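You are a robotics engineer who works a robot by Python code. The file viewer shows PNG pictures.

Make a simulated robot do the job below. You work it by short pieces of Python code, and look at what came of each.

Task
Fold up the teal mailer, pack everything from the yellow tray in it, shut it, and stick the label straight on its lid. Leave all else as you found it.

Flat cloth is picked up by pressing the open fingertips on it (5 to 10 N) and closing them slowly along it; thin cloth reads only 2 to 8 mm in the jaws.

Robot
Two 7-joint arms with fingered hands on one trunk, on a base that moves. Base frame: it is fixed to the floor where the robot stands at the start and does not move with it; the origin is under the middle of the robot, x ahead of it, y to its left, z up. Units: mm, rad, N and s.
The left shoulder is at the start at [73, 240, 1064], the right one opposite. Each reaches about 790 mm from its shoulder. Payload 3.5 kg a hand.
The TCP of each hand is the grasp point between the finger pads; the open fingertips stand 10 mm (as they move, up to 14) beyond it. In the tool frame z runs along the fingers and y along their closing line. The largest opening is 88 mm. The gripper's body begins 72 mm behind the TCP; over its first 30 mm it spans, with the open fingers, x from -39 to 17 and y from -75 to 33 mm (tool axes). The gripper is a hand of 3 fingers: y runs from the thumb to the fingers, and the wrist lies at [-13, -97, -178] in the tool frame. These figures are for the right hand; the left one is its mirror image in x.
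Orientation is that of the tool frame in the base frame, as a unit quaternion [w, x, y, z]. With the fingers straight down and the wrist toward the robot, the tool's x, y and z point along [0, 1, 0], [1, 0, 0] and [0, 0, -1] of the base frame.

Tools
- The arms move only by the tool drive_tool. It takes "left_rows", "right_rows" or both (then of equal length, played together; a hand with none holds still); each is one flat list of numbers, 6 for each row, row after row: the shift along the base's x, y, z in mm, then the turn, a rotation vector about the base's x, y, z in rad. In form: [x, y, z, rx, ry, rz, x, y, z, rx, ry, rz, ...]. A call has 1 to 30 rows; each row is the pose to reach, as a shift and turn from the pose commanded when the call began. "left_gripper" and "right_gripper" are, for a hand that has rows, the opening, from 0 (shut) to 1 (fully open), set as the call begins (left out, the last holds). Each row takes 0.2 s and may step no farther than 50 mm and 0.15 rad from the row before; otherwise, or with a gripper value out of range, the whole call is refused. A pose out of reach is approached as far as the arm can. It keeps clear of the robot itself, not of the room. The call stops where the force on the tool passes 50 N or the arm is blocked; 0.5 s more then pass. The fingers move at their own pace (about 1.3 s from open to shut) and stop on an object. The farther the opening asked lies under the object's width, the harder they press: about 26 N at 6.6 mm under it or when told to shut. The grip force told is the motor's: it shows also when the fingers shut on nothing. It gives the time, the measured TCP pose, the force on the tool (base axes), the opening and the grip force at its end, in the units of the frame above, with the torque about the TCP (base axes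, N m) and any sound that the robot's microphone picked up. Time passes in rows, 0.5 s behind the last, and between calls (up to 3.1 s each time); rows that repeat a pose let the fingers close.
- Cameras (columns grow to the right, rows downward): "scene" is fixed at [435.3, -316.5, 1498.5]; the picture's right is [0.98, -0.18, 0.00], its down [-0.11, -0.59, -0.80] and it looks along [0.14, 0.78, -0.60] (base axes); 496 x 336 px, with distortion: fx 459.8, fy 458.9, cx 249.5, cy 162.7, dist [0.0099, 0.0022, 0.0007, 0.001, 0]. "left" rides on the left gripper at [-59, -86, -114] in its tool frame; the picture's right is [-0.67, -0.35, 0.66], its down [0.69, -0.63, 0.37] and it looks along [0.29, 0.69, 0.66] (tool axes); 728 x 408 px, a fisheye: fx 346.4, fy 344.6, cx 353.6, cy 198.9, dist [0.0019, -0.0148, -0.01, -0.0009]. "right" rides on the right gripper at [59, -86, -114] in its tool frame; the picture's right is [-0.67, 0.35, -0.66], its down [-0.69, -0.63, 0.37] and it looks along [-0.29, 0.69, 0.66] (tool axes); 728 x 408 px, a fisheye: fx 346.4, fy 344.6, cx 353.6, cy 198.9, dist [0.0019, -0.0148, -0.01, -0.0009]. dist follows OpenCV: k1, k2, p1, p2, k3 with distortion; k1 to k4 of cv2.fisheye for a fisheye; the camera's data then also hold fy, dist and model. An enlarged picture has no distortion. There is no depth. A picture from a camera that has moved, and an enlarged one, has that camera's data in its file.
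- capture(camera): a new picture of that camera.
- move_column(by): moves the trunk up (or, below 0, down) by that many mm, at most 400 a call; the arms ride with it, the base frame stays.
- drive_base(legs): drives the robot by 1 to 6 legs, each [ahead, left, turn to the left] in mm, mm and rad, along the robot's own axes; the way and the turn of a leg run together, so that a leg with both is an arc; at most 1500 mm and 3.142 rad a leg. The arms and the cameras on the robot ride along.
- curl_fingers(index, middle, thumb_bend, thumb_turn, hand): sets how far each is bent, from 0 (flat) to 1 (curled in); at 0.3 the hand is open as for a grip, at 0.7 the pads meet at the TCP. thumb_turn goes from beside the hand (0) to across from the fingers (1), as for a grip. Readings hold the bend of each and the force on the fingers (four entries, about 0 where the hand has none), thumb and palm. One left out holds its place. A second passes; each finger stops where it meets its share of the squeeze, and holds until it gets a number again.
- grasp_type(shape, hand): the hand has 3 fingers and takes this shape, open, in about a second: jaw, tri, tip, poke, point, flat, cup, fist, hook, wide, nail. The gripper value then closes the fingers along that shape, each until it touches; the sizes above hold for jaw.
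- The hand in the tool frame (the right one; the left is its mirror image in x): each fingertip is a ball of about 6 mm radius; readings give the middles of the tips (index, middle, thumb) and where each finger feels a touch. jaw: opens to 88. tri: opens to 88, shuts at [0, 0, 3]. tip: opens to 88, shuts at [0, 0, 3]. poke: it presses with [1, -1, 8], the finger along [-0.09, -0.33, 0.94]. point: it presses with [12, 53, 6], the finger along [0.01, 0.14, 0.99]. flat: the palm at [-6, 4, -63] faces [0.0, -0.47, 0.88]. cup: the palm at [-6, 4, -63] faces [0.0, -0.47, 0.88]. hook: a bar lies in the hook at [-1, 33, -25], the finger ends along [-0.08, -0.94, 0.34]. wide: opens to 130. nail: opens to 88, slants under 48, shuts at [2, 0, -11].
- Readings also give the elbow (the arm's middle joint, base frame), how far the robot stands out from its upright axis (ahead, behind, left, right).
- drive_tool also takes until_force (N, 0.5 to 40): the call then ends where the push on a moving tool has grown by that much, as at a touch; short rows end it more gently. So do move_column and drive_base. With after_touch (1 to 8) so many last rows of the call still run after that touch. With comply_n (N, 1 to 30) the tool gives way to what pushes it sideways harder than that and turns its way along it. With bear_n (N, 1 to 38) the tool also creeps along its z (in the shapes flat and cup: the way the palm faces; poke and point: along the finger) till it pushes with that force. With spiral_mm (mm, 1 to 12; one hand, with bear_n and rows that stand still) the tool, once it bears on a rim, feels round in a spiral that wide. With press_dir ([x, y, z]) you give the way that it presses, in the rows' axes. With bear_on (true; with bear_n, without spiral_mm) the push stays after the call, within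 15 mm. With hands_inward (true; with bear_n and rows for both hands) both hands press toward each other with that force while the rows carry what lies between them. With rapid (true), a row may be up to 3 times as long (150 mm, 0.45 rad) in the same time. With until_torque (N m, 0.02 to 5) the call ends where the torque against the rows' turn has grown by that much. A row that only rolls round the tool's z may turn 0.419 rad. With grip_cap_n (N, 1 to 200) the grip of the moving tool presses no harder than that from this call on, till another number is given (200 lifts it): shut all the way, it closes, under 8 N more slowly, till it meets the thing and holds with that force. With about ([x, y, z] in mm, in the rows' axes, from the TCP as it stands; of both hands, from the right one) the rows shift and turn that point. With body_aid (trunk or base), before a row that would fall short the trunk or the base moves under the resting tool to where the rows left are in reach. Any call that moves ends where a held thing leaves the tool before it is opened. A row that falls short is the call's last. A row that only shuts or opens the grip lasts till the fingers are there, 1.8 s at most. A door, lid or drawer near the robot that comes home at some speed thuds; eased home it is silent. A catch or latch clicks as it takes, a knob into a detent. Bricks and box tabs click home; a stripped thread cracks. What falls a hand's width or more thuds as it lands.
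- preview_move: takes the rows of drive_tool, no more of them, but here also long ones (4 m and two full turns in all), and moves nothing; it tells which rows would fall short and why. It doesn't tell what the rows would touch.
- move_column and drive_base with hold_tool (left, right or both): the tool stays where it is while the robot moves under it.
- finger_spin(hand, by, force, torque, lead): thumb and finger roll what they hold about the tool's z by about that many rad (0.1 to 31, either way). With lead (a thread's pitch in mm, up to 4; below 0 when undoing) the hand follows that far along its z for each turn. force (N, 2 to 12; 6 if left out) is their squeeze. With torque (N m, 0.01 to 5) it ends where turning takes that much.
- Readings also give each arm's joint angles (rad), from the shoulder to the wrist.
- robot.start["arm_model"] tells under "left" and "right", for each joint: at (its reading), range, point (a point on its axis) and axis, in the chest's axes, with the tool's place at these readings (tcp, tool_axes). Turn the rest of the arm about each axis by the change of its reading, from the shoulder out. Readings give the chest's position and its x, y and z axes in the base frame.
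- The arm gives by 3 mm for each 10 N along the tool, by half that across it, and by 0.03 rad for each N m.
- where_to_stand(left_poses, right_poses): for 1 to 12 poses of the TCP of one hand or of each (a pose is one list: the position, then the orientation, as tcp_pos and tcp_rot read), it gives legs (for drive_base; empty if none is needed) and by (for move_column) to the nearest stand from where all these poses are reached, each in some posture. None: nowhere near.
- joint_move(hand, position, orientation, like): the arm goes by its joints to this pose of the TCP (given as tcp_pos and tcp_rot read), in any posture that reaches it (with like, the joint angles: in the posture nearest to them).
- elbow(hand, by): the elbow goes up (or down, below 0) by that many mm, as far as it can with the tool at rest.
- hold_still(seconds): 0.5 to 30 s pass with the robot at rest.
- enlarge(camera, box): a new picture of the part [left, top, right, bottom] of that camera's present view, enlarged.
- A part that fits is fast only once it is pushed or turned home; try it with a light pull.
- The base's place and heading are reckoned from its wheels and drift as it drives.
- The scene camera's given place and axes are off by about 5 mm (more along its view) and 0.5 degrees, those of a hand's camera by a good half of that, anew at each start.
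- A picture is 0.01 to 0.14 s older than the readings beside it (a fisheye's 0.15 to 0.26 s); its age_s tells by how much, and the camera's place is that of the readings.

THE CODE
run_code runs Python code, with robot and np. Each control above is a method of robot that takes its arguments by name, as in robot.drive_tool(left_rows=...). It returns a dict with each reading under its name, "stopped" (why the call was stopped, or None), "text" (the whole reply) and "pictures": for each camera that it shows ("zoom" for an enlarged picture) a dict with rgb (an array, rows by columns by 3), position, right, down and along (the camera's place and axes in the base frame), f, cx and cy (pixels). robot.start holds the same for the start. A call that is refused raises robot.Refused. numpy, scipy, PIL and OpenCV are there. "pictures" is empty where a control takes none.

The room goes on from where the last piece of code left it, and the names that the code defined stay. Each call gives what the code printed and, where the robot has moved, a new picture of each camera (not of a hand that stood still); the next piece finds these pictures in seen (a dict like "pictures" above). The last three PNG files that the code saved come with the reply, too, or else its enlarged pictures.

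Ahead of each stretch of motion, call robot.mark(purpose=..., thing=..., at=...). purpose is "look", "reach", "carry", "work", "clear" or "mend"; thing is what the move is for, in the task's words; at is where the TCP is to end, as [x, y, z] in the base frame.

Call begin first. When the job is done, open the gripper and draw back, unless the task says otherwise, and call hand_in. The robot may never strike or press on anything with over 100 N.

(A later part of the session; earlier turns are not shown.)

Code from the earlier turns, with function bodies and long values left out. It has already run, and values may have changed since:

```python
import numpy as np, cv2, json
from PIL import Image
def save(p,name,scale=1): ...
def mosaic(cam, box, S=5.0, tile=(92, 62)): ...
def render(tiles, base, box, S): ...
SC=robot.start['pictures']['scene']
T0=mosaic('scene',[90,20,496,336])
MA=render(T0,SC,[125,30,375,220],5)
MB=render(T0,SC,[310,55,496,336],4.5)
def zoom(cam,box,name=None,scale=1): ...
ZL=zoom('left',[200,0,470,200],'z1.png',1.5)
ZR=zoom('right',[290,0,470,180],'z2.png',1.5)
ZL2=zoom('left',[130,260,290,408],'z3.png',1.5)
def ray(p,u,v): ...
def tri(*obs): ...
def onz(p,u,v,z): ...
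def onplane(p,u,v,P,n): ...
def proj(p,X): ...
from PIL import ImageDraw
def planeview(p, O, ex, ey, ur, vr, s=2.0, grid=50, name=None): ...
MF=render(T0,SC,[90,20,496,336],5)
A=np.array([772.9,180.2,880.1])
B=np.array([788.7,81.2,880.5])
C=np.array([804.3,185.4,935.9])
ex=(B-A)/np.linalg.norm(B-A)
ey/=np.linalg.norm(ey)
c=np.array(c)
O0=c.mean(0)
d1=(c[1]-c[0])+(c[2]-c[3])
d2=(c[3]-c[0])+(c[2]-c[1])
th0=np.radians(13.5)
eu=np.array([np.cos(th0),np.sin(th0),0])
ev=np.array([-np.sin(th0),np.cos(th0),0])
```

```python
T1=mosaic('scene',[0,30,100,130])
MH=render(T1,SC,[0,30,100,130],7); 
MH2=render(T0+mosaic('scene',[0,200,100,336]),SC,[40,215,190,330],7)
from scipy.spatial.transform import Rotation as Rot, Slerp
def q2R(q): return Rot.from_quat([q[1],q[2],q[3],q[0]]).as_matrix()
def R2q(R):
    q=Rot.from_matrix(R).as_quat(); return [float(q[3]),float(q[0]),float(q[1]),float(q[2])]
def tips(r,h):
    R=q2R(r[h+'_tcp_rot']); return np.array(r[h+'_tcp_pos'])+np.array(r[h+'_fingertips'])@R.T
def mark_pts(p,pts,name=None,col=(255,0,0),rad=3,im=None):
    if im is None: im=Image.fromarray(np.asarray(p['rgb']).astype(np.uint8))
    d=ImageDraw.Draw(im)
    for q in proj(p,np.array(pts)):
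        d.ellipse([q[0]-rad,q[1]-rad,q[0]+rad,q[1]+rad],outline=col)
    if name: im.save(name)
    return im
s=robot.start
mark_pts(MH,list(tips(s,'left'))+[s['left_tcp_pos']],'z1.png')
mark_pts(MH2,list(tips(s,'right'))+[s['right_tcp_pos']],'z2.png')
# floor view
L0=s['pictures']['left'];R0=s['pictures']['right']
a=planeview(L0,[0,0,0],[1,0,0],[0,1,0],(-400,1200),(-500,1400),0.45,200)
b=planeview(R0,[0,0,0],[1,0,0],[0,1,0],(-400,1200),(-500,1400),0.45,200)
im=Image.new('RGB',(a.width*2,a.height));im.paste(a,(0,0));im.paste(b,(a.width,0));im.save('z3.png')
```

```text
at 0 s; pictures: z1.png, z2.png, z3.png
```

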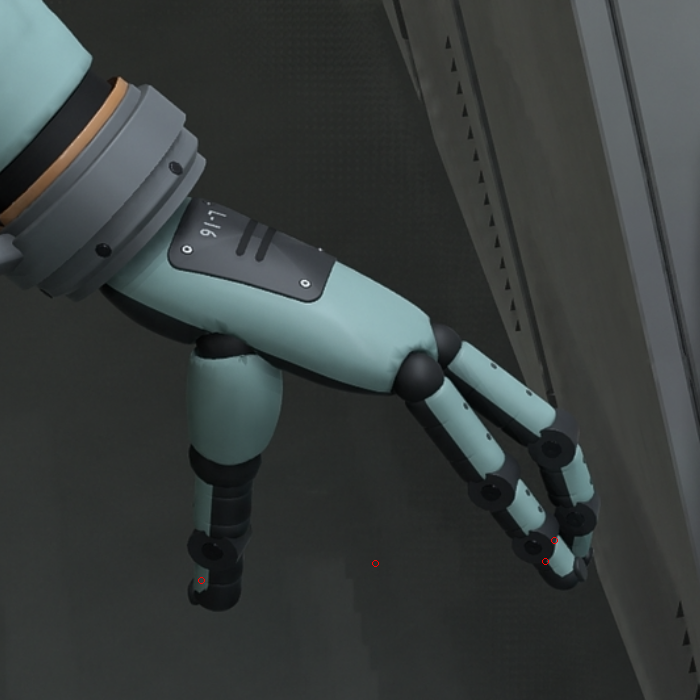

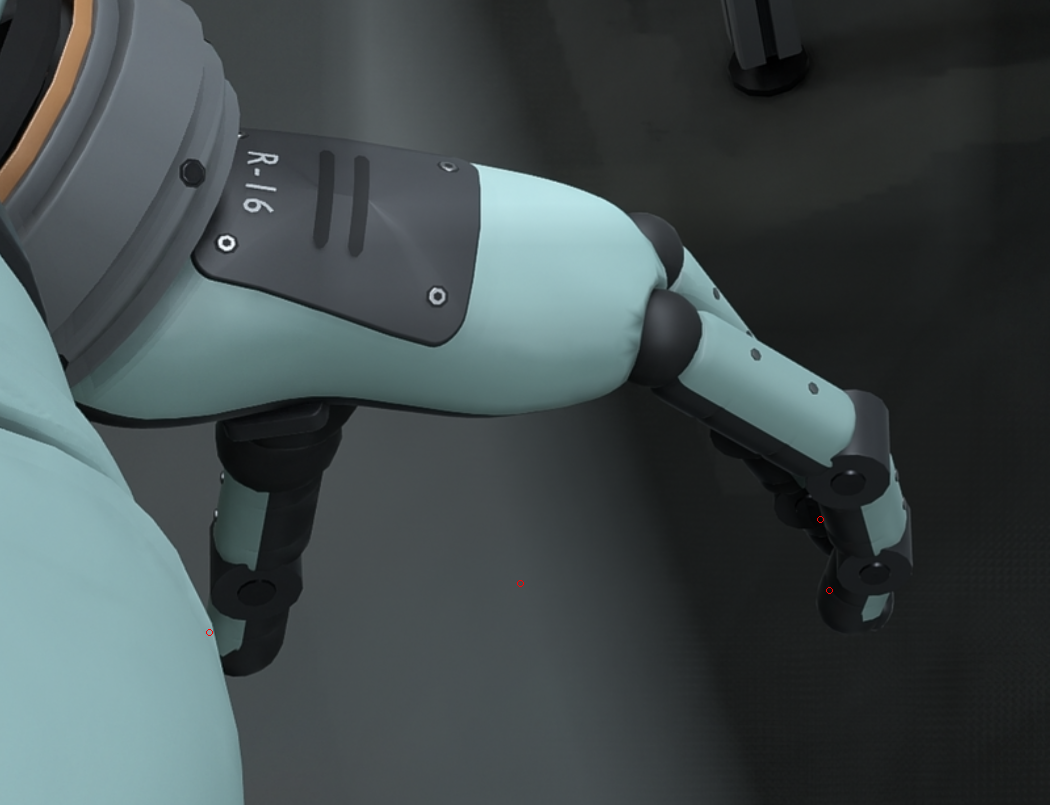

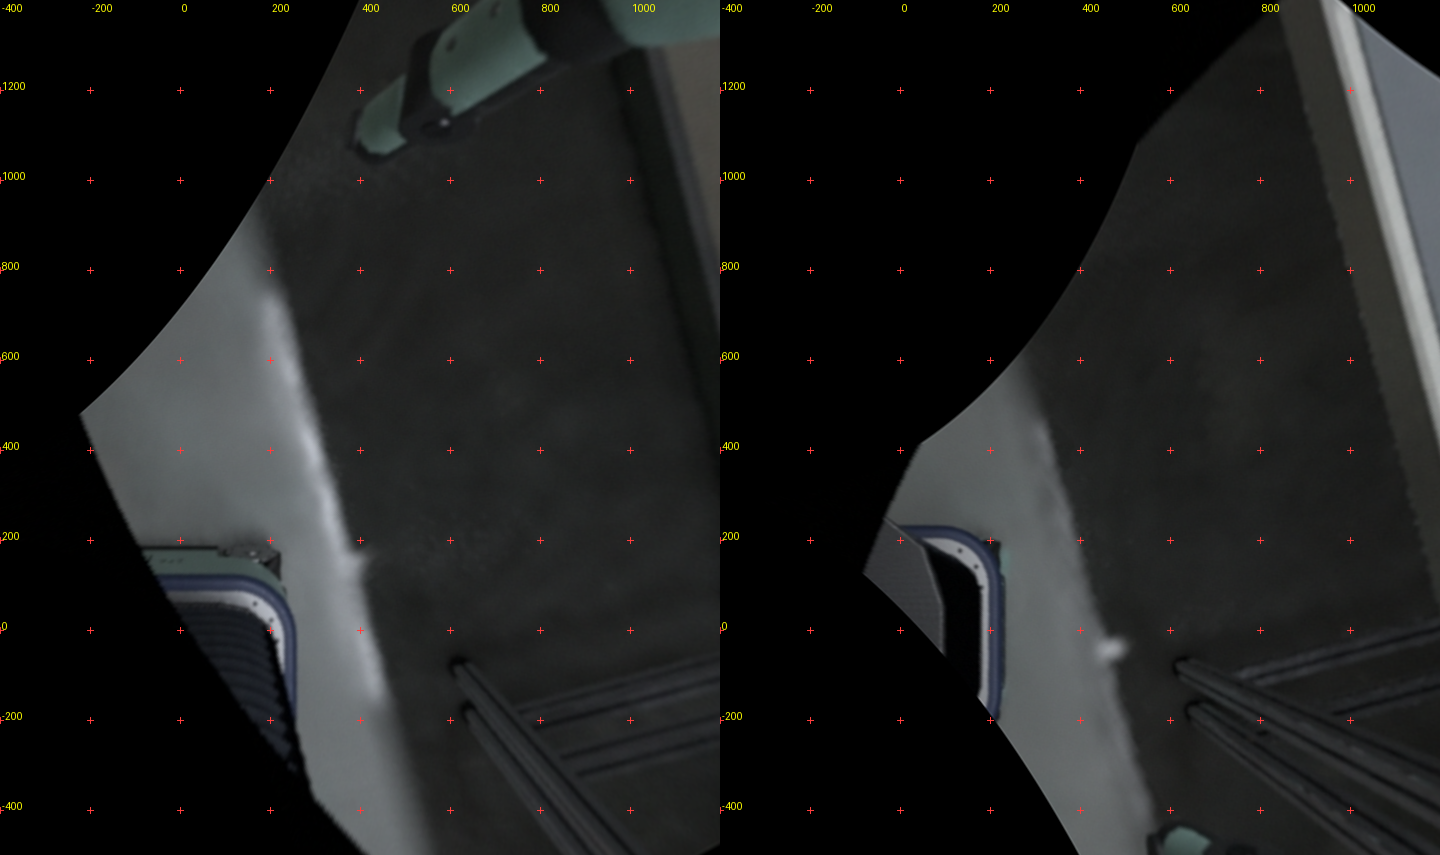

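```python
from scipy.optimize import least_squares
def corr(p,x):
    q=dict(p);R=Rot.from_rotvec(x[:3]).as_matrix()
    for k in('right','down','along'): q[k]=R@np.array(p[k])
    q['position']=np.array(p['position'])+x[3:6]; return q
obs=[(MH2,tips(s,'right')[2],(246,645)),(MH2,tips(s,'right')[1],(856,599)),(MH,tips(s,'left')[2],(217,588)),(MH,tips(s,'left')[0],(562,570))]
def res(x):
    r=[(proj(corr(p,x),X)-np.array(q))/3 for p,X,q in obs]
    return np.concatenate(r+[x[:3]/0.006,x[3:]/4])
XS=least_squares(res,np.zeros(6)).x; print(XS,res(XS).round(1))
def intool(p,u,v,h,xt,r=s):
    R=q2R(r[h+'_tcp_rot']);P=np.array(r[h+'_tcp_pos'])
    X=onplane(corr(p,XS),u,v,P+R[:,0]*xt,R[:,0]); return (R.T@(X-P)).round(1)
print('R middle tip,DIP,PIP,MCP',[intool(MH2,*a,'right',x) for a,x in [((856,599),-9),((874,572),-17),((848,482),-20),((655,338),-14)]])
print('R thumb',[intool(MH2,*a,'right',x) for a,x in [((246,645),0),((257,592),-8),((275,445),0)]])
print('L index',[intool(MH,*a,'left',x) for a,x in [((562,570),-5),((533,547),-13),((490,492),-15),((419,377),-9)]])
print('L middle',[intool(MH,*a,'left',x) for a,x in [((578,518),1),((553,448),1),((440,345),14)]])
print('L thumb',[intool(MH,*a,'left',x) for a,x in [((217,588),0),((212,550),-8),((225,465),0),((225,350),0)]])
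print('L flange',[intool(MH,*a,'left',x) for a,x in [((150,85),13),((205,160),13),((75,298),13),((190,198),13),((335,262),13)]])
AM=robot.start['arm_model']
def fk(h,q,full=False):
    m=AM[h];R=np.eye(3);t=np.zeros(3);pts=[];axs=[]
    for i in range(7):
        a=np.array(m['axis'][i]);a/=np.linalg.norm(a);p=np.array(m['point'][i])
        pts.append(R@p+t);axs.append(R@a)
        Ri=Rot.from_rotvec(a*(q[i]-m['at'][i])).as_matrix()
        t=t+R@(p-Ri@p);R=R@Ri
    P=R@np.array(m['tcp'])+t; Rt=R@np.array(m['tool_axes']).T
    return (P,Rt,np.array(pts),np.array(axs)) if full else (P,Rt)
for h in('left','right'):
    P,Rt,pts,axs=fk(h,s[h+'_joint angles'],True)
    C=np.array(s['chest axes']).T;cp=np.array(s['chest position'])
    print(h,(cp+C@P).round(1),s[h+'_tcp_pos'],(cp+pts@C.T).round(0).tolist())
MFc=corr(MF,XS);MAc=corr(MA,XS)
for a,b in [((556,908),(970,177)),((862,818),(752,191)),((329,815),(944,412)),((404,689),(724,560)),((713,608),(543,493)),((983,743),(645,230)),((850,563),(472,483)),((240,729),(850,606))]:
    print(tri((MAc,*a),(ZL,b[0]/1.5,b[1]/1.5)))
```

```text
[-2.20866632e-03  3.17571233e-03 -1.33902132e-03 -3.38965363e+00
  7.53396999e-01  4.55765639e+00] [-1.1 -0.4  0.9  0.1  0.4  0.5 -0.2 -0.2 -0.4  0.5 -0.2 -0.8  0.2  1.1]
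R middle tip,DIP,PIP,MCP [array([-9. , 49.9,  2.2]), array([-17. ,  54.5, -14.7]), array([-20. ,  53.3, -41.8]), array([-14. ,  28.6, -74.5])]
R thumb [array([  0. , -49.6,   1.1]), array([ -8. , -41.8, -22. ]), array([ -0. , -34.4, -46.9])]
L index [array([-5. , 49. ,  1.8]), array([-13. ,  44.4, -11.2]), array([-15. ,  37.1, -31.5]), array([ -9. ,  25. , -66.8])]
L middle [array([  1. ,  56. , -11.8]), array([  1. ,  53.9, -35.6]), array([ 14. ,  27.3, -65.1])]
L thumb [array([  0. , -49.7,   0.1]), array([ -8. , -44.9, -17. ]), array([  0. , -36.6, -39.8]), array([ -0. , -26.7, -75.7])]
L flange [array([  13. ,  -28.3, -149. ]), array([  13. ,  -20.3, -126.6]), array([ 13. , -65.5, -89. ]), array([  13. ,  -27.3, -116. ]), array([ 13. ,   5.7, -93.6])]
left [ 182.2  571.7 1009.1] [184.4, 571.6, 1006.1] [[81.0, 174.0, 1059.0], [72.0, 241.0, 1064.0], [26.0, 310.0, 1029.0], [-72.0, 488.0, 966.0], [-28.0, 538.0, 1036.0], [85.0, 584.0, 1187.0], [118.0, 584.0, 1143.0]]
right [ 338.    36.6 1050.5] [340.4, 37.5, 1048.7] [[81.0, -172.0, 1059.0], [102.0, -229.0, 1089.0], [171.0, -242.0, 1145.0], [335.0, -243.0, 1281.0], [318.0, -148.0, 1276.0], [241.0, 24.0, 1228.0], [274.0, 24.0, 1184.0]]
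(array([528.4, 356.3, 862.8]), [1.8, 1.8])
(array([664.6, 388.3, 862. ]), [2.4, 2.4])
(array([443. , 429.9, 863. ]), [1.8, 1.8])
(array([483.6, 512.4, 861.8]), [2.1, 2.1])
(array([634.8, 547.9, 862.3]), [2.6, 2.6])
(array([729.3, 424.9, 863.7]), [2.4, 2.4])
(array([708.7, 573.1, 861.5]), [2.6, 2.6])
(array([409.1, 495.3, 863.1]), [1.9, 1.9])
at 0 s; pictures: none, as the robot has not moved
```

```python
robot.mark(purpose='reach',thing='teal mailer',at=[300,625,1230])
r=robot.drive_base(legs=[[42,511,0.235]])
print(r['text'])
r=robot.move_column(by=170)
print(r['text'])
```

```text
time_s: 3.4
left_tcp_pos: [29.9, 1116.1, 1005.8]
left_tcp_rot: [0.001, 0.622, 0.783, -0.002]
left_wrist_force: [0.1, -0.1, 0.0]
left_ft_torque: [0.03, -0.01, 0.02]
left_gripper_width: 87.9
left_gripper_force: 0.1
left_shape: jaw
left_bend: [0.3, 0.3, 0.3, 0.97]
left_finger forces: [0.1, 0.0, 0.1, 0.0, 0.1, 0.0]
left_fingertips: [[-4.9, 48.9, 1.7], [8.5, 49.9, 2.4], [0.7, -49.7, 0.9]]
left_joint angles: [-0.525, 0.92, 1.646, 2.0, -2.304, 2.339, 2.021]
left_elbow: [-198.5, 973.2, 967.5]
right_tcp_pos: [305.4, 630.4, 1049.2]
right_tcp_rot: [0.001, 0.621, 0.783, -0.002]
right_wrist_force: [-0.4, 0.1, -0.3]
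right_ft_torque: [-0.02, -0.01, 0.04]
right_gripper_width: 87.7
right_gripper_force: 0.0
right_shape: jaw
right_bend: [0.3, 0.3, 0.3, 0.97]
right_finger forces: [0.1, 0.0, 0.1, 0.0, 0.0, 0.0]
right_fingertips: [[5.2, 49.2, 1.6], [-8.3, 50.2, 3.3], [0.2, -50.0, 0.9]]
right_joint angles: [2.45, 0.675, -1.307, 2.187, -2.14, 1.969, -1.738]
right_elbow: [362.3, 355.2, 1280.5]
trunk travel left (down, up): [-150.0, 305.0]
robot x, y, heading: [-21.3, 512.0, 0.227]
stands out: [414.0, 241.0, 641.0, 306.0]
chest position: [24.4, 528.5, 1067.2]
chest axes: [[0.9446, 0.2201, -0.2437], [-0.2275, 0.9738, -0.0026], [0.2367, 0.0579, 0.9699]]
time_s: 6.1
left_tcp_pos: [31.1, 1116.5, 1175.6]
left_tcp_rot: [0.0, 0.622, 0.783, -0.003]
left_wrist_force: [0.2, -0.8, -0.2]
left_ft_torque: [0.0, 0.0, -0.02]
left_gripper_width: 87.9
left_gripper_force: 0.1
left_shape: jaw
left_bend: [0.3, 0.3, 0.3, 0.97]
left_finger forces: [0.1, 0.0, 0.0, 0.0, 0.1, 0.0]
left_fingertips: [[-4.9, 48.9, 1.7], [8.5, 49.9, 2.4], [0.7, -49.7, 0.9]]
left_joint angles: [-0.724, 1.054, 1.403, 1.986, -2.136, 1.993, 2.29]
left_elbow: [-248.5, 974.5, 1178.3]
right_tcp_pos: [303.9, 630.0, 1217.2]
right_tcp_rot: [0.0, 0.622, 0.783, -0.003]
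right_wrist_force: [0.6, -0.4, 0.5]
right_ft_torque: [0.0, 0.0, 0.01]
right_gripper_width: 87.7
right_gripper_force: 0.2
right_shape: jaw
right_bend: [0.3, 0.3, 0.3, 0.97]
right_finger forces: [0.0, 0.1, 0.1, 0.0, 0.0, 0.0]
right_fingertips: [[5.2, 49.2, 1.6], [-8.3, 50.2, 3.3], [0.2, -50.0, 0.9]]
right_joint angles: [2.358, 0.675, -1.564, 2.08, -2.0, 1.6, -1.717]
right_elbow: [287.1, 330.3, 1486.9]
trunk travel left (down, up): [-320.0, 135.0]
robot x, y, heading: [-21.2, 511.8, 0.225]
stands out: [405.0, 241.0, 645.0, 313.0]
chest position: [-32.2, 513.1, 1244.3]
chest axes: [[0.9726, 0.2271, -0.0506], [-0.2275, 0.9738, -0.0019], [0.0488, 0.0134, 0.9987]]
at 6 s; pictures: scene, right, left
```

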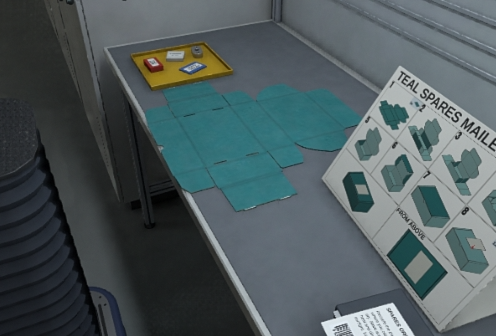

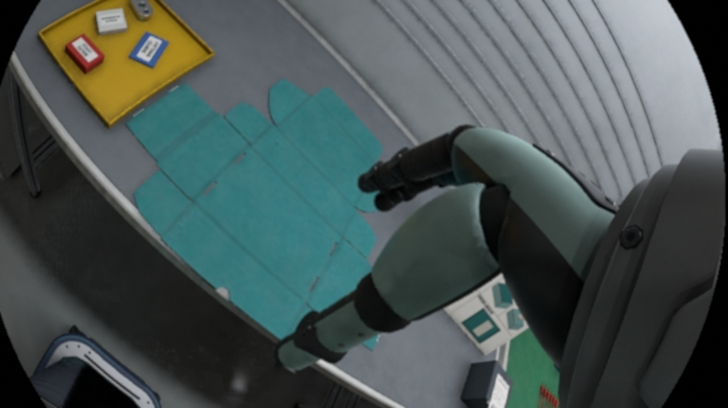

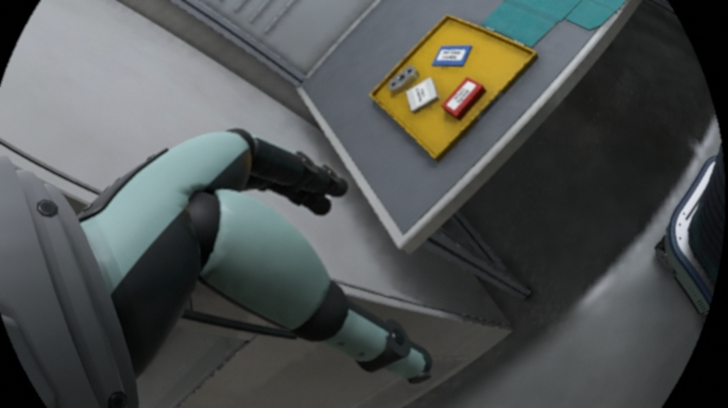

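```python
S1=r
V1={}
V1['Rb1']=zoom('right',[110,70,290,250],'z1.png',1.5)
V1['Rb2']=zoom('right',[200,190,390,380],'z2.png',1.5)
V1['Lt']=zoom('left',[360,0,550,170],'z3.png',1.5)
V1['Rt']=zoom('right',[30,0,220,130])
V1['Rt2']=zoom('right',[55,0,180,90])
V1['Lt2']=zoom('left',[385,35,490,125])
V1['Rl']=zoom('right',[450,345,520,408])
V1['Lb']=zoom('left',[470,0,640,60])
V1['Rf']=seen['right'];V1['Lf']=seen['left']
```

```text
at 6 s; pictures: z1.png, z2.png, z3.png
```

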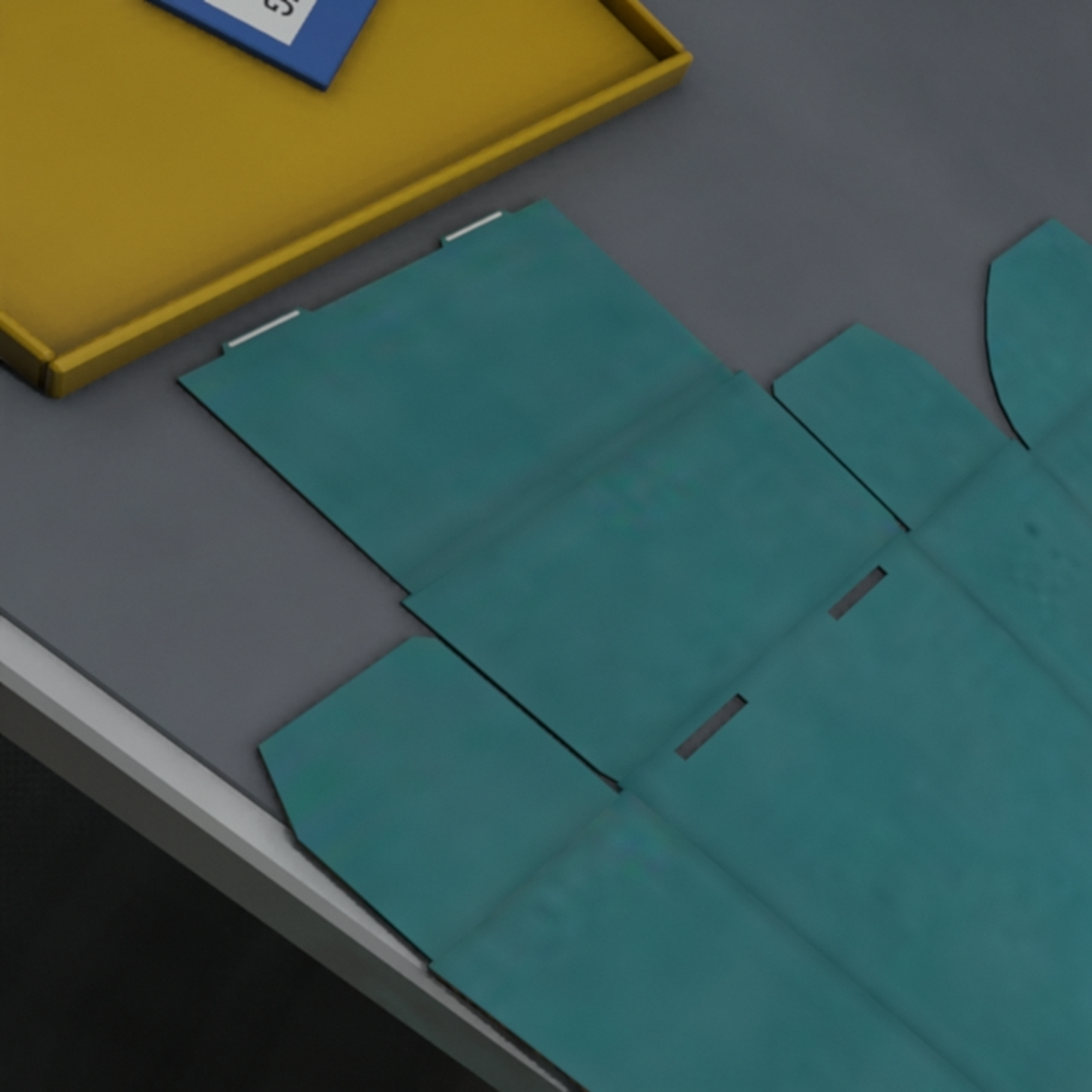

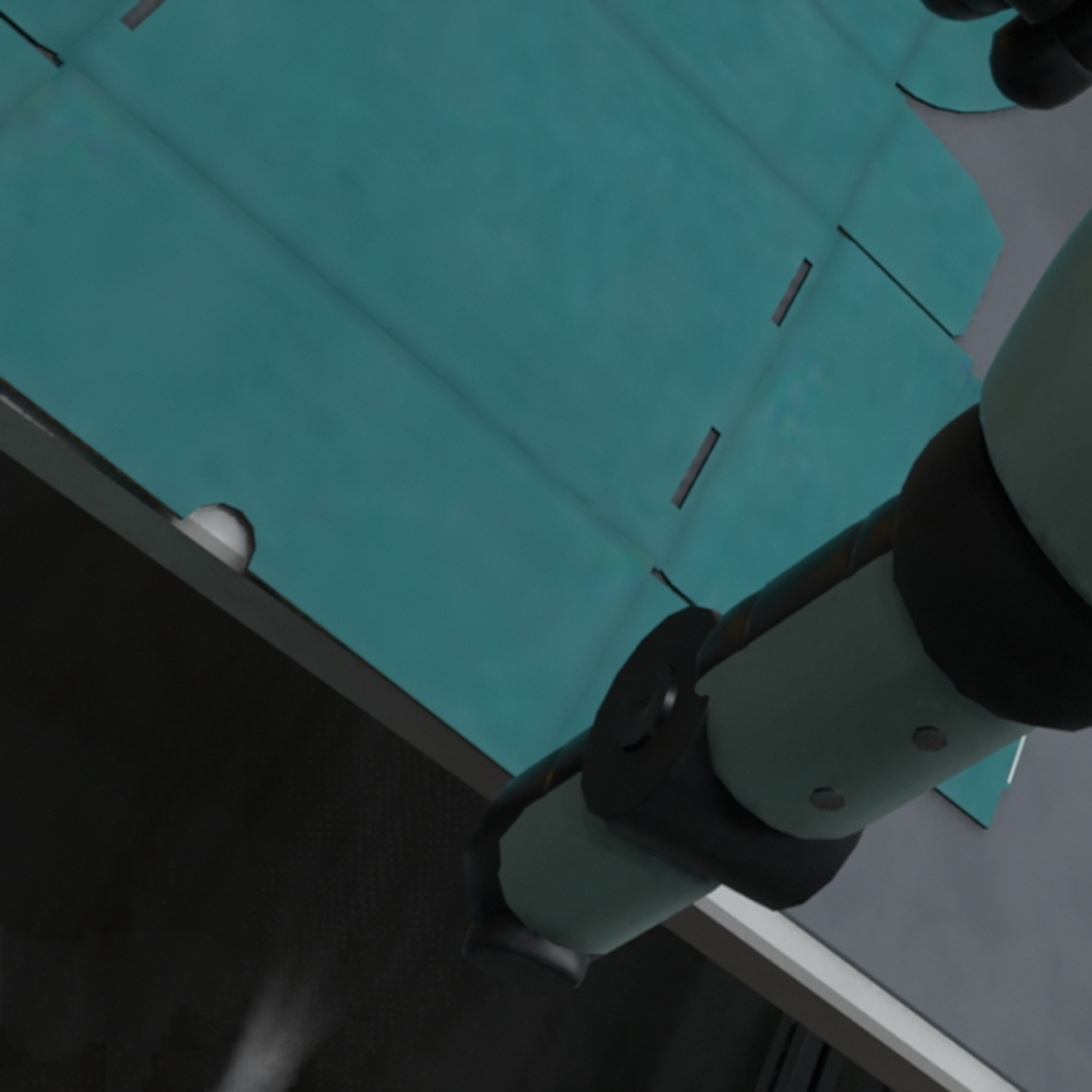

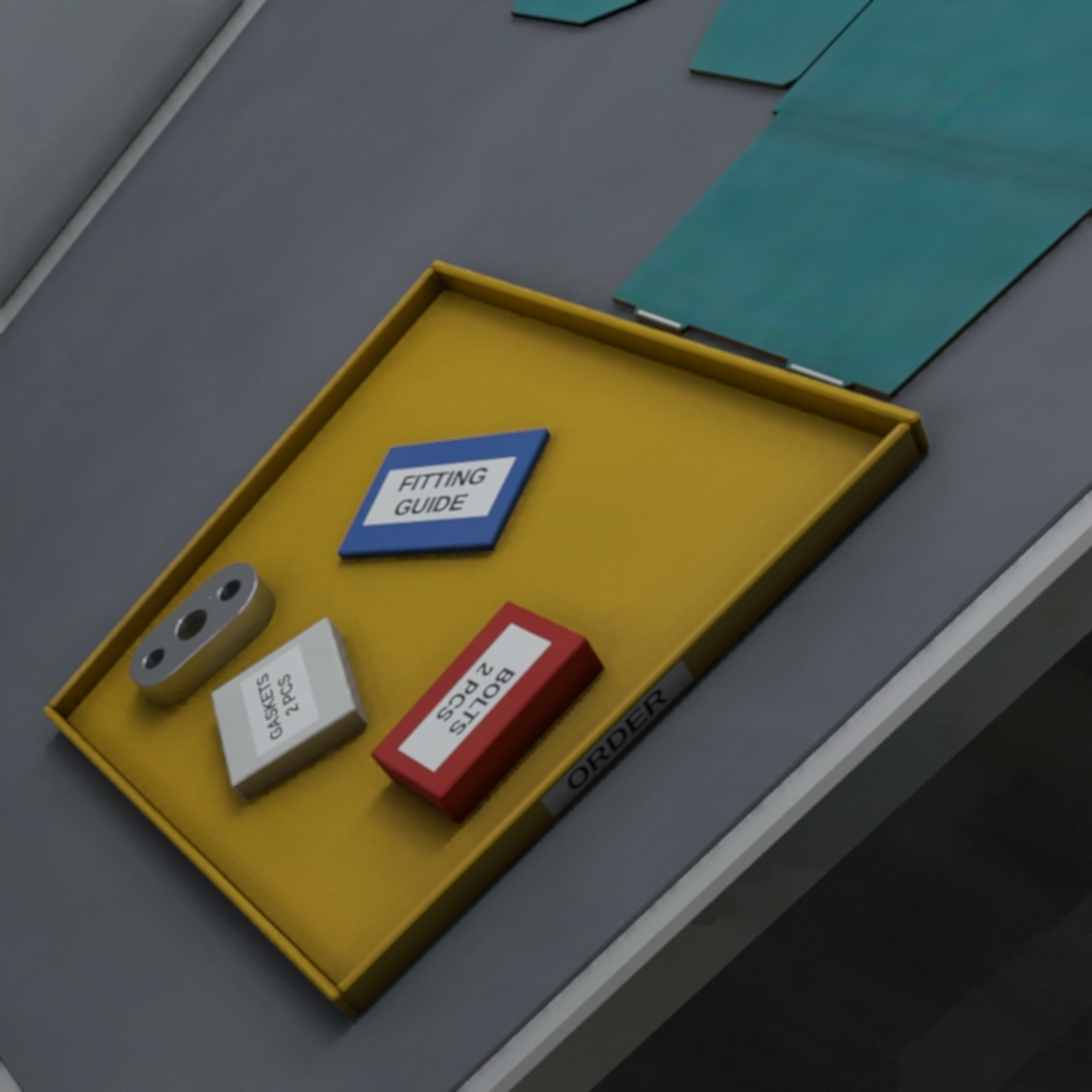

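```python
save(V1['Rt2'],'z1.png',1.5);save(V1['Lt2'],'z2.png',1.5);save(V1['Rl'],'z3.png',1)
```

```text
at 6 s; pictures: z1.png, z2.png, z3.png
```

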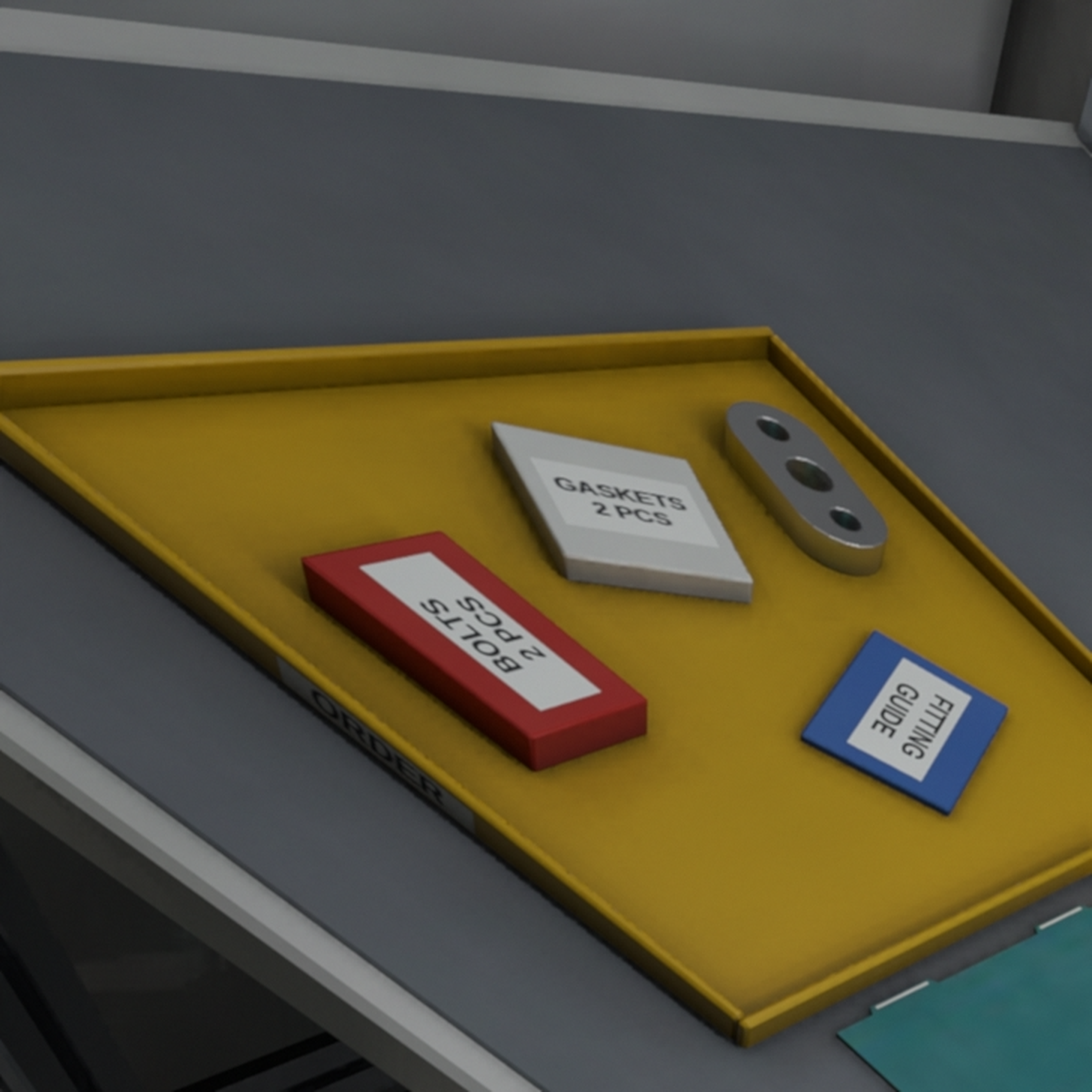

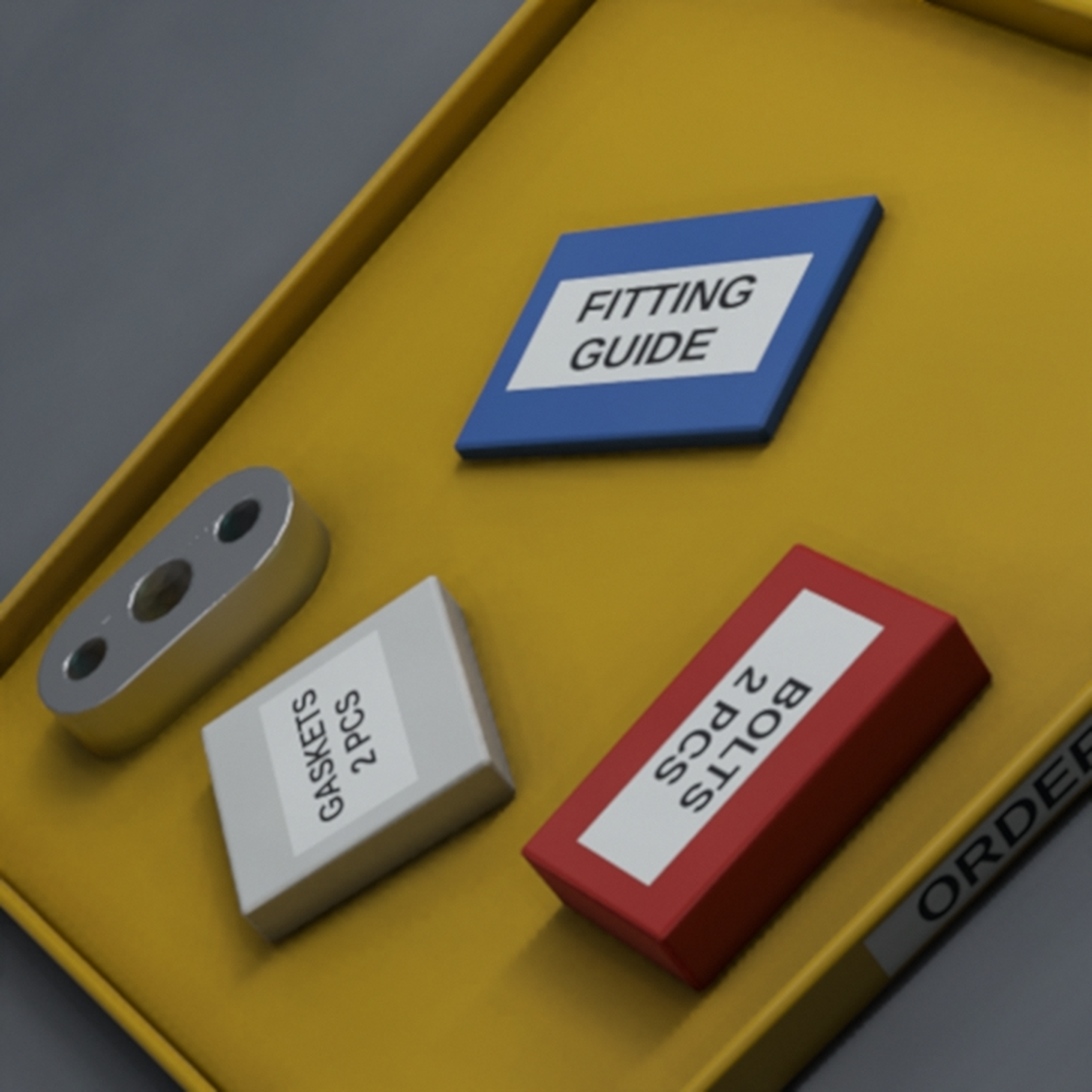

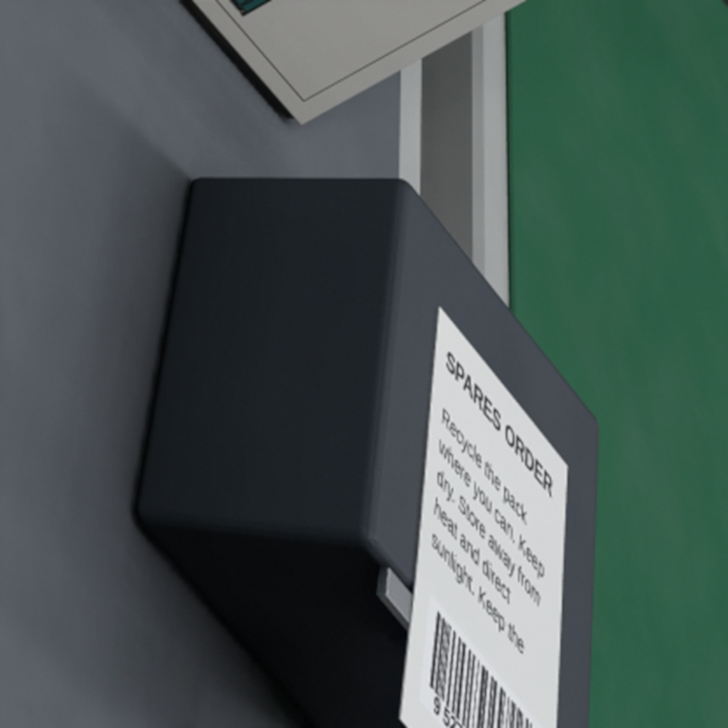

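```python
views={'MA':(MA,'scene',1,1,None),'MB':(MB,'scene',1,1,None),'ZL':(ZL,'left',0,1.5,s),'ZL2':(ZL2,'left',0,1.5,s),'ZR':(ZR,'right',0,1.5,s),
 'Rb1':(V1['Rb1'],'right',1,1.5,S1),'Rb2':(V1['Rb2'],'right',1,1.5,S1),'Lt':(V1['Lt'],'left',1,1.5,S1),'Rt2':(V1['Rt2'],'right',1,1.5,S1),'Lt2':(V1['Lt2'],'left',1,1.5,S1),'Rl':(V1['Rl'],'right',1,1,S1)}
PT={
'bFL':dict(MA=(252,435),Rb1=(621,791),Rb2=(61,65)),
'bBL':dict(MA=(526,378),Rb1=(909,531)),
'bFR':dict(MA=(404,689),ZL=(724,560),Rb2=(654,569)),
'bBR':dict(MA=(713,608),ZL=(543,493),Rb2=(839,227)),
'bLIF':dict(MA=(184,299),Rb1=(178,379),Lt=(890,393),ZL2=(759,295),Rt2=(838,1033)),
'bLIB':dict(MA=(414,256),Rb1=(545,198),Lt=(614,298)),
'bRIF':dict(MA=(556,908),ZL=(970,177),Rb2=(986,827)),
'bRIB':dict(MA=(862,818),ZL=(752,191)),
'bRH':dict(MA=(850,563),ZL=(472,483),Rb2=(896,85)),
'bLH':dict(MA=(661,356),Rb1=(1029,449)),
'bLE':dict(MA=(573,303),Rb1=(857,322),Lt=(691,69)),
'bLFE':dict(MA=(105,398),Rb1=(259,747)),
'bLD':dict(MA=(793,266),Rb1=(1052,218),Lt=(513,13)),
'r1':dict(MA=(93,146),Rt2=(303,558),Lt2=(665,937),ZL2=(402,739)),'r2':dict(MA=(154,135),Rt2=(441,532),Lt2=(523,852),ZL2=(398,636)),
'r3':dict(MA=(191,175),Rt2=(646,699),Lt2=(799,545),ZL2=(499,476)),'r4':dict(MA=(128,186),Rt2=(534,738),Lt2=(955,616),ZL2=(513,568)),
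'g1':dict(MA=(213,105),Rt2=(492,422),Lt2=(243,914)),'g2':dict(MA=(297,105),Rt2=(689,459),Lt2=(202,730)),
'g3':dict(MA=(292,141),Rt2=(752,582),Lt2=(433,576)),'g4':dict(MA=(205,142),Rt2=(566,558),Lt2=(490,759)),
'u1':dict(MA=(270,195),Rt2=(802,735),Lt2=(767,430)),'u2':dict(MA=(354,156),Rt2=(875,631),Lt2=(455,446)),
'u3':dict(MA=(409,178),Rt2=(1007,707),Lt2=(562,235)),'u4':dict(MA=(328,218),Rt2=(949,810),Lt2=(876,195)),
'm1':dict(MA=(353,85),Rt2=(773,428),Lt2=(86,658)),'m2':dict(MA=(359,98),Rt2=(809,473),Lt2=(162,590)),'m3':dict(MA=(363,110),Rt2=(845,519),Lt2=(238,521)),
'l1':dict(MB=(371,1114),ZR=(553,553),Rl=(440,307)),'l2':dict(MB=(48,1204),ZR=(446,780),Rl=(400,720)),'l3':dict(ZR=(726,746),Rl=(567,465)),
'k1':dict(MB=(501,1102),ZR=(416,489)),'k2':dict(MB=(344,901),ZR=(179,242)),'k3':dict(MB=(614,978),ZR=(559,328)),
}
names=list(PT)
def mountcorr(p,x):
    # x in the camera's own axes
    C=np.stack([p['right'],p['down'],p['along']],1)
    return corr(p,np.r_[C@x[:3],C@x[3:6]])
def odo(p,x):
    R=Rot.from_rotvec([0,0,x[2]]).as_matrix();q=dict(p)
    for k in('right','down','along'): q[k]=R@p[k]
    q['position']=R@p['position']+np.r_[x[:2],0]; return q
def cam(vn,x):
    p,c,st,sc,_=views[vn]
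    if c=='scene': return odo(corr(p,x[0:6]),x[18:21])
    q=mountcorr(p,x[6:12] if c=='left' else x[12:18])
    return odo(q,x[18:21]) if st==0 else q
X0=np.array([tri(*[(views[v][0],q[0]/views[v][3],q[1]/views[v][3]) for v,q in PT[n].items()])[0] for n in names])
def resb(x):
    cams={v:cam(v,x) for v in views};P=x[22:].reshape(-1,3);out=[]
    for n,X in zip(names,P):
        for v,q in PT[n].items():
            out.append((proj(cams[v],X)*views[v][3]-np.array(q))/2.0)
        if n[0]=='b': out.append([(X[2]-x[21])/0.4])
    out+=[(proj(corr(p,x[:6]),X)-np.array(q))/5 for p,X,q in obs]
    out+=[x[:3]/0.006,x[3:6]/4,x[6:9]/0.004,x[9:12]/2.5,x[12:15]/0.004,x[15:18]/2.5,x[18:20]/10,[x[20]/0.02]]
    return np.concatenate(out)
sol=least_squares(resb,np.r_[np.zeros(21),860,X0.ravel()],loss='soft_l1');XB=sol.x
np.set_printoptions(suppress=True,precision=4,linewidth=150)
print(XB[:6],XB[6:12],XB[12:18],XB[18:22],np.sqrt(np.mean(resb(XB)**2)))
W={n:X for n,X in zip(names,XB[22:].reshape(-1,3))}
O0=(W['bFL']+W['bFR']+W['bBL']+W['bBR'])/4
d=(W['bLIF']+W['bLIB']-W['bRIF']-W['bRIB']);th0=np.arctan2(-d[0],d[1]);print(O0,th0,np.degrees(th0))
eu=np.array([np.cos(th0),np.sin(th0),0]);ev=np.array([-np.sin(th0),np.cos(th0),0]);RB=np.stack([eu,ev,[0,0,1]],1)
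for n in names: print(n,W[n].round(1),(RB.T@(W[n]-O0)).round(1))
```

```text
[ 0.0041 -0.0045 -0.0013 -7.1384 -0.7148  1.0944] [ 0.0043 -0.0044 -0.0045  3.0393 -0.1583  1.4324] [-0.0015 -0.0071 -0.0057 -0.6453  3.1775 -0.408 ] [ -1.0678  -1.4451  -0.0043 865.2415] 0.5273495273118065
[533.3653 640.8317 865.2693] 0.22933598857782733 13.13998423596996
bFL [430.2 738.  865.3] [-78.4 118.1   0.1]
bBL [582.3 773.7 865.3] [ 77.8 118.2   0. ]
bFR [484.6 508.1 865.2] [ -77.7 -118.2   -0.1]
bBR [636.4 543.6 865.3] [  78.2 -118.1    0. ]
bLIF [401.  898.3 865.3] [-70.3 280.8   0. ]
bLIB [537.7 930.3 865.2] [ 70.  280.9  -0.1]
bRIF [528.7 352.5 865.3] [ -70.1 -279.7   -0. ]
bRIB [665.  383.7 865.3] [  69.8 -280.3    0. ]
bRH [709.9 568.6 865.2] [ 155.5 -110.5   -0.1]
bLH [659.8 783.8 865.3] [155.7 110.5   0. ]
bLE [622.  856.1 865.1] [135.3 189.5  -0.1]
bLFE [357.4 793.8 865.3] [-136.6  189.     0. ]
bLD [757.3 875.9 865.1] [271.5 178.   -0.1]
r1 [ 352.  1075.4  886.4] [-77.9 464.4  21.2]
r2 [ 390.9 1088.3  885.7] [-37.  468.2  20.5]
r3 [ 411.2 1023.   885.7] [-32.1 399.9  20.4]
r4 [ 373.4 1010.8  885.5] [-71.7 396.6  20.2]
g1 [ 431.1 1140.2  880.5] [ 13.9 509.5  15.2]
g2 [ 485.8 1131.7  880. ] [ 65.3 488.8  14.7]
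g3 [ 477.1 1077.7  879.6] [ 44.6 438.3  14.3]
g4 [ 422.9 1085.8  879.9] [ -6.5 458.4  14.7]
u1 [ 458.  1015.2  871.8] [ 11.8 381.7   6.5]
u2 [ 514.5 1061.9  872.6] [ 77.4 414.3   7.4]
u3 [ 546.3 1023.   872.6] [ 99.5 369.2   7.4]
u4 [491.1 976.8 872.3] [ 35.2 336.8   7. ]
m1 [ 523.9 1145.9  885.4] [105.6 494.   20.1]
m2 [ 525.2 1125.1  885.2] [102.1 473.4  19.9]
m3 [ 526.5 1104.5  884.9] [ 98.8 453.1  19.7]
l1 [708.1  44.1 937.7] [  34.5 -620.8   72.5]
l2 [595.6  32.  937. ] [ -77.8 -607.1   71.8]
l3 [716.8 -31.  937.4] [  25.9 -696.    72.2]
k1 [786.8  79.7 876.1] [ 119.2 -604.1   10.8]
k2 [771.5 179.5 875.8] [ 127.  -503.4   10.5]
k3 [817.9  84.5 932.3] [ 150.6 -606.4   67.1]
at 6 s; pictures: none, as the robot has not moved
```

```python
OB=np.array([O0[0],O0[1],862.5])
def B2W(p): return OB+np.asarray(p,float)@RB.T
def W2B(P): return (np.asarray(P,float)-OB)@RB
LAST=r
def poseB(h,r=None):
    r=r or LAST
    return W2B(r[h+'_tcp_pos']), RB.T@q2R(r[h+'_tcp_rot'])
def tipsB(h,r=None): return W2B(tips(r or LAST,h))
def rx(a): return Rot.from_rotvec([np.radians(a),0,0]).as_matrix()
def ry(a): return Rot.from_rotvec([0,np.radians(a),0]).as_matrix()
def rz(a): return Rot.from_rotvec([0,0,np.radians(a)]).as_matrix()
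RD=np.array([[0,1,0],[1,0,0],[0,0,-1]],float).T   # fingers down, wrist toward the robot
def ang(R1,R2): return np.linalg.norm(Rot.from_matrix(R2@R1.T).as_rotvec())
def dense(start,wps,smooth=0):
    P=[start[0]];Rs=[start[1]]
    for p,R in wps:
        p=np.asarray(p,float);n=max(1,int(np.ceil(max(np.linalg.norm(p-P[-1])/2,ang(Rs[-1],R)/0.006))))
        p0,R0=P[-1],Rs[-1];rv=Rot.from_matrix(R@R0.T).as_rotvec()
        for i in range(1,n+1):
            P.append(p0+(p-p0)*i/n);Rs.append(Rot.from_rotvec(rv*i/n).as_matrix()@R0)
    P=np.array(P);Q=Rot.from_matrix(np.array(Rs)).as_quat()
    for i in range(1,len(Q)):
        if Q[i]@Q[i-1]<0:Q[i]*=-1
    if smooth:
        P2=P.copy();Q2=Q.copy()
        for i in range(len(P)):
            k=min(smooth//2,i,len(P)-1-i);P2[i]=P[i-k:i+k+1].mean(0);Q2[i]=Q[i-k:i+k+1].mean(0)
        P,Q=P2,Q2
    return P,Rot.from_quat(Q).as_matrix()
def cost(D,step,rstep):
    P,Rs=D
    dp=np.linalg.norm(np.diff(P,axis=0),axis=1)/step
    dr=np.linalg.norm(Rot.from_matrix(Rs[1:]@np.transpose(Rs[:-1],(0,2,1))).as_rotvec(),axis=1)/rstep
    return np.r_[0,np.cumsum(np.maximum(np.maximum(dp,dr),1e-9))]
def sample(D,c,n):
    P,Rs=D;t=np.linspace(0,c[-1],n+1)[1:];t[-1]=c[-1]
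    sl=Slerp(c,Rot.from_matrix(Rs))
    return [(np.array([np.interp(x,c,P[:,k]) for k in range(3)]),sl(x).as_matrix()) for x in t]
def plan(step=40,rstep=0.13,smooth=0,starts=None,n=None,**hands):
    Ds={h:dense((starts or {}).get(h) or poseB(h),w,smooth) for h,w in hands.items()}
    cs={h:cost(D,step,rstep) for h,D in Ds.items()}
    N=n or max(1,int(np.ceil(max(c[-1] for c in cs.values()))))
    return {h:sample(Ds[h],cs[h],N) for h in Ds}
def rows_of(seq,start):
    p0,R0=start;out=[]
    for p,R in seq:
        out+=list(RB@(p-p0))+list(RB@Rot.from_matrix(R@R0.T).as_rotvec())
    return [round(float(x),4) for x in out]
def show(r=None,hands=('left','right')):
    r=r or LAST
    print('t',r.get('time_s'),'stopped',r['stopped'],[ (k,r[k]) for k in r if 'sound' in k or 'heard' in k or 'mean' in k])
    for h in hands:
        p,R=poseB(h,r)
        print(h,'tcp',p.round(1),'y',R[:,1].round(2),'z',R[:,2].round(2),'F',(np.array(r[h+'_wrist_force'])@RB).round(1),'w',r[h+'_gripper_width'],'ff',r[h+'_finger forces'])
        print('   tips',tipsB(h,r).round(1).tolist(),'q',r[h+'_joint angles'],'elbow',W2B(r[h+'_elbow']).round(0))
    known=set(robot.start.keys())
    extra=[l for l in r['text'].split('\n') if l.split(':')[0] not in known]
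    if extra: print('  >>',extra)
def run(pl,starts=None,quiet=False,**kw):
    global LAST
    st={h:(starts or {}).get(h) or poseB(h) for h in pl}
    N=len(next(iter(pl.values())));k=int(np.ceil(N/30));i=0
    for j in range(k):
        m=int(np.ceil((N-i)/(k-j)))
        args={h+'_rows':rows_of(pl[h][i:i+m],st[h]) for h in pl}
        LAST=robot.drive_tool(**args,**kw)
        st={h:pl[h][i+m-1] for h in pl};i+=m
        if LAST['stopped']: break
    if not quiet: show(hands=list(pl))
    return LAST
def preview(pl):
    N=len(next(iter(pl.values())));idx=sorted(set(np.linspace(0,N-1,min(N,30)).round().astype(int)))
    r=robot.preview_move(**{h+'_rows':rows_of([pl[h][i] for i in idx],poseB(h)) for h in pl});print(N,'rows:',r['text'])
robot.mark(purpose='reach',thing='teal mailer',at=[300,480,860])
LAST=robot.grasp_type(shape='flat',hand='right');show();print(LAST['right_fingertips'],LAST['right_bend'])
```

```text
t 7.0 stopped None []
left tcp [-381.6  576.5  314.2] y [ 1.   -0.   -0.01] z [-0.01 -0.   -1.  ] F [-0.2 -1.1  1.1] w 87.9 ff [0.0, 0.1, 0.1, 0.1, 0.0, 0.0]
   tips [[-332.7, 571.6, 312.2], [-331.7, 584.9, 311.5], [-431.3, 577.3, 313.6]] q [-0.724, 1.054, 1.405, 1.986, -2.135, 1.995, 2.29] elbow [-686.  503.  314.]
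right tcp [-225.8   42.   355.1] y [ 1. -0. -0.] z [-0. -0. -1.] F [ 0.1 -0.8  0.4] w 0.2 ff [0.0, 0.1, 0.0, 0.1, 0.0, 0.0]
   tips [[-148.2, 51.2, 370.3], [-138.6, 32.7, 368.5], [-183.9, 84.1, 389.6]] q [2.358, 0.677, -1.562, 2.08, -2.0, 1.602, -1.717] elbow [-310. -245.  625.]
[[9.2, 77.5, -15.6], [-9.3, 87.2, -13.8], [42.0, 41.7, -34.9]] [0.03, 0.01, 0.33, 0.19]
at 7 s; pictures: scene, right
```

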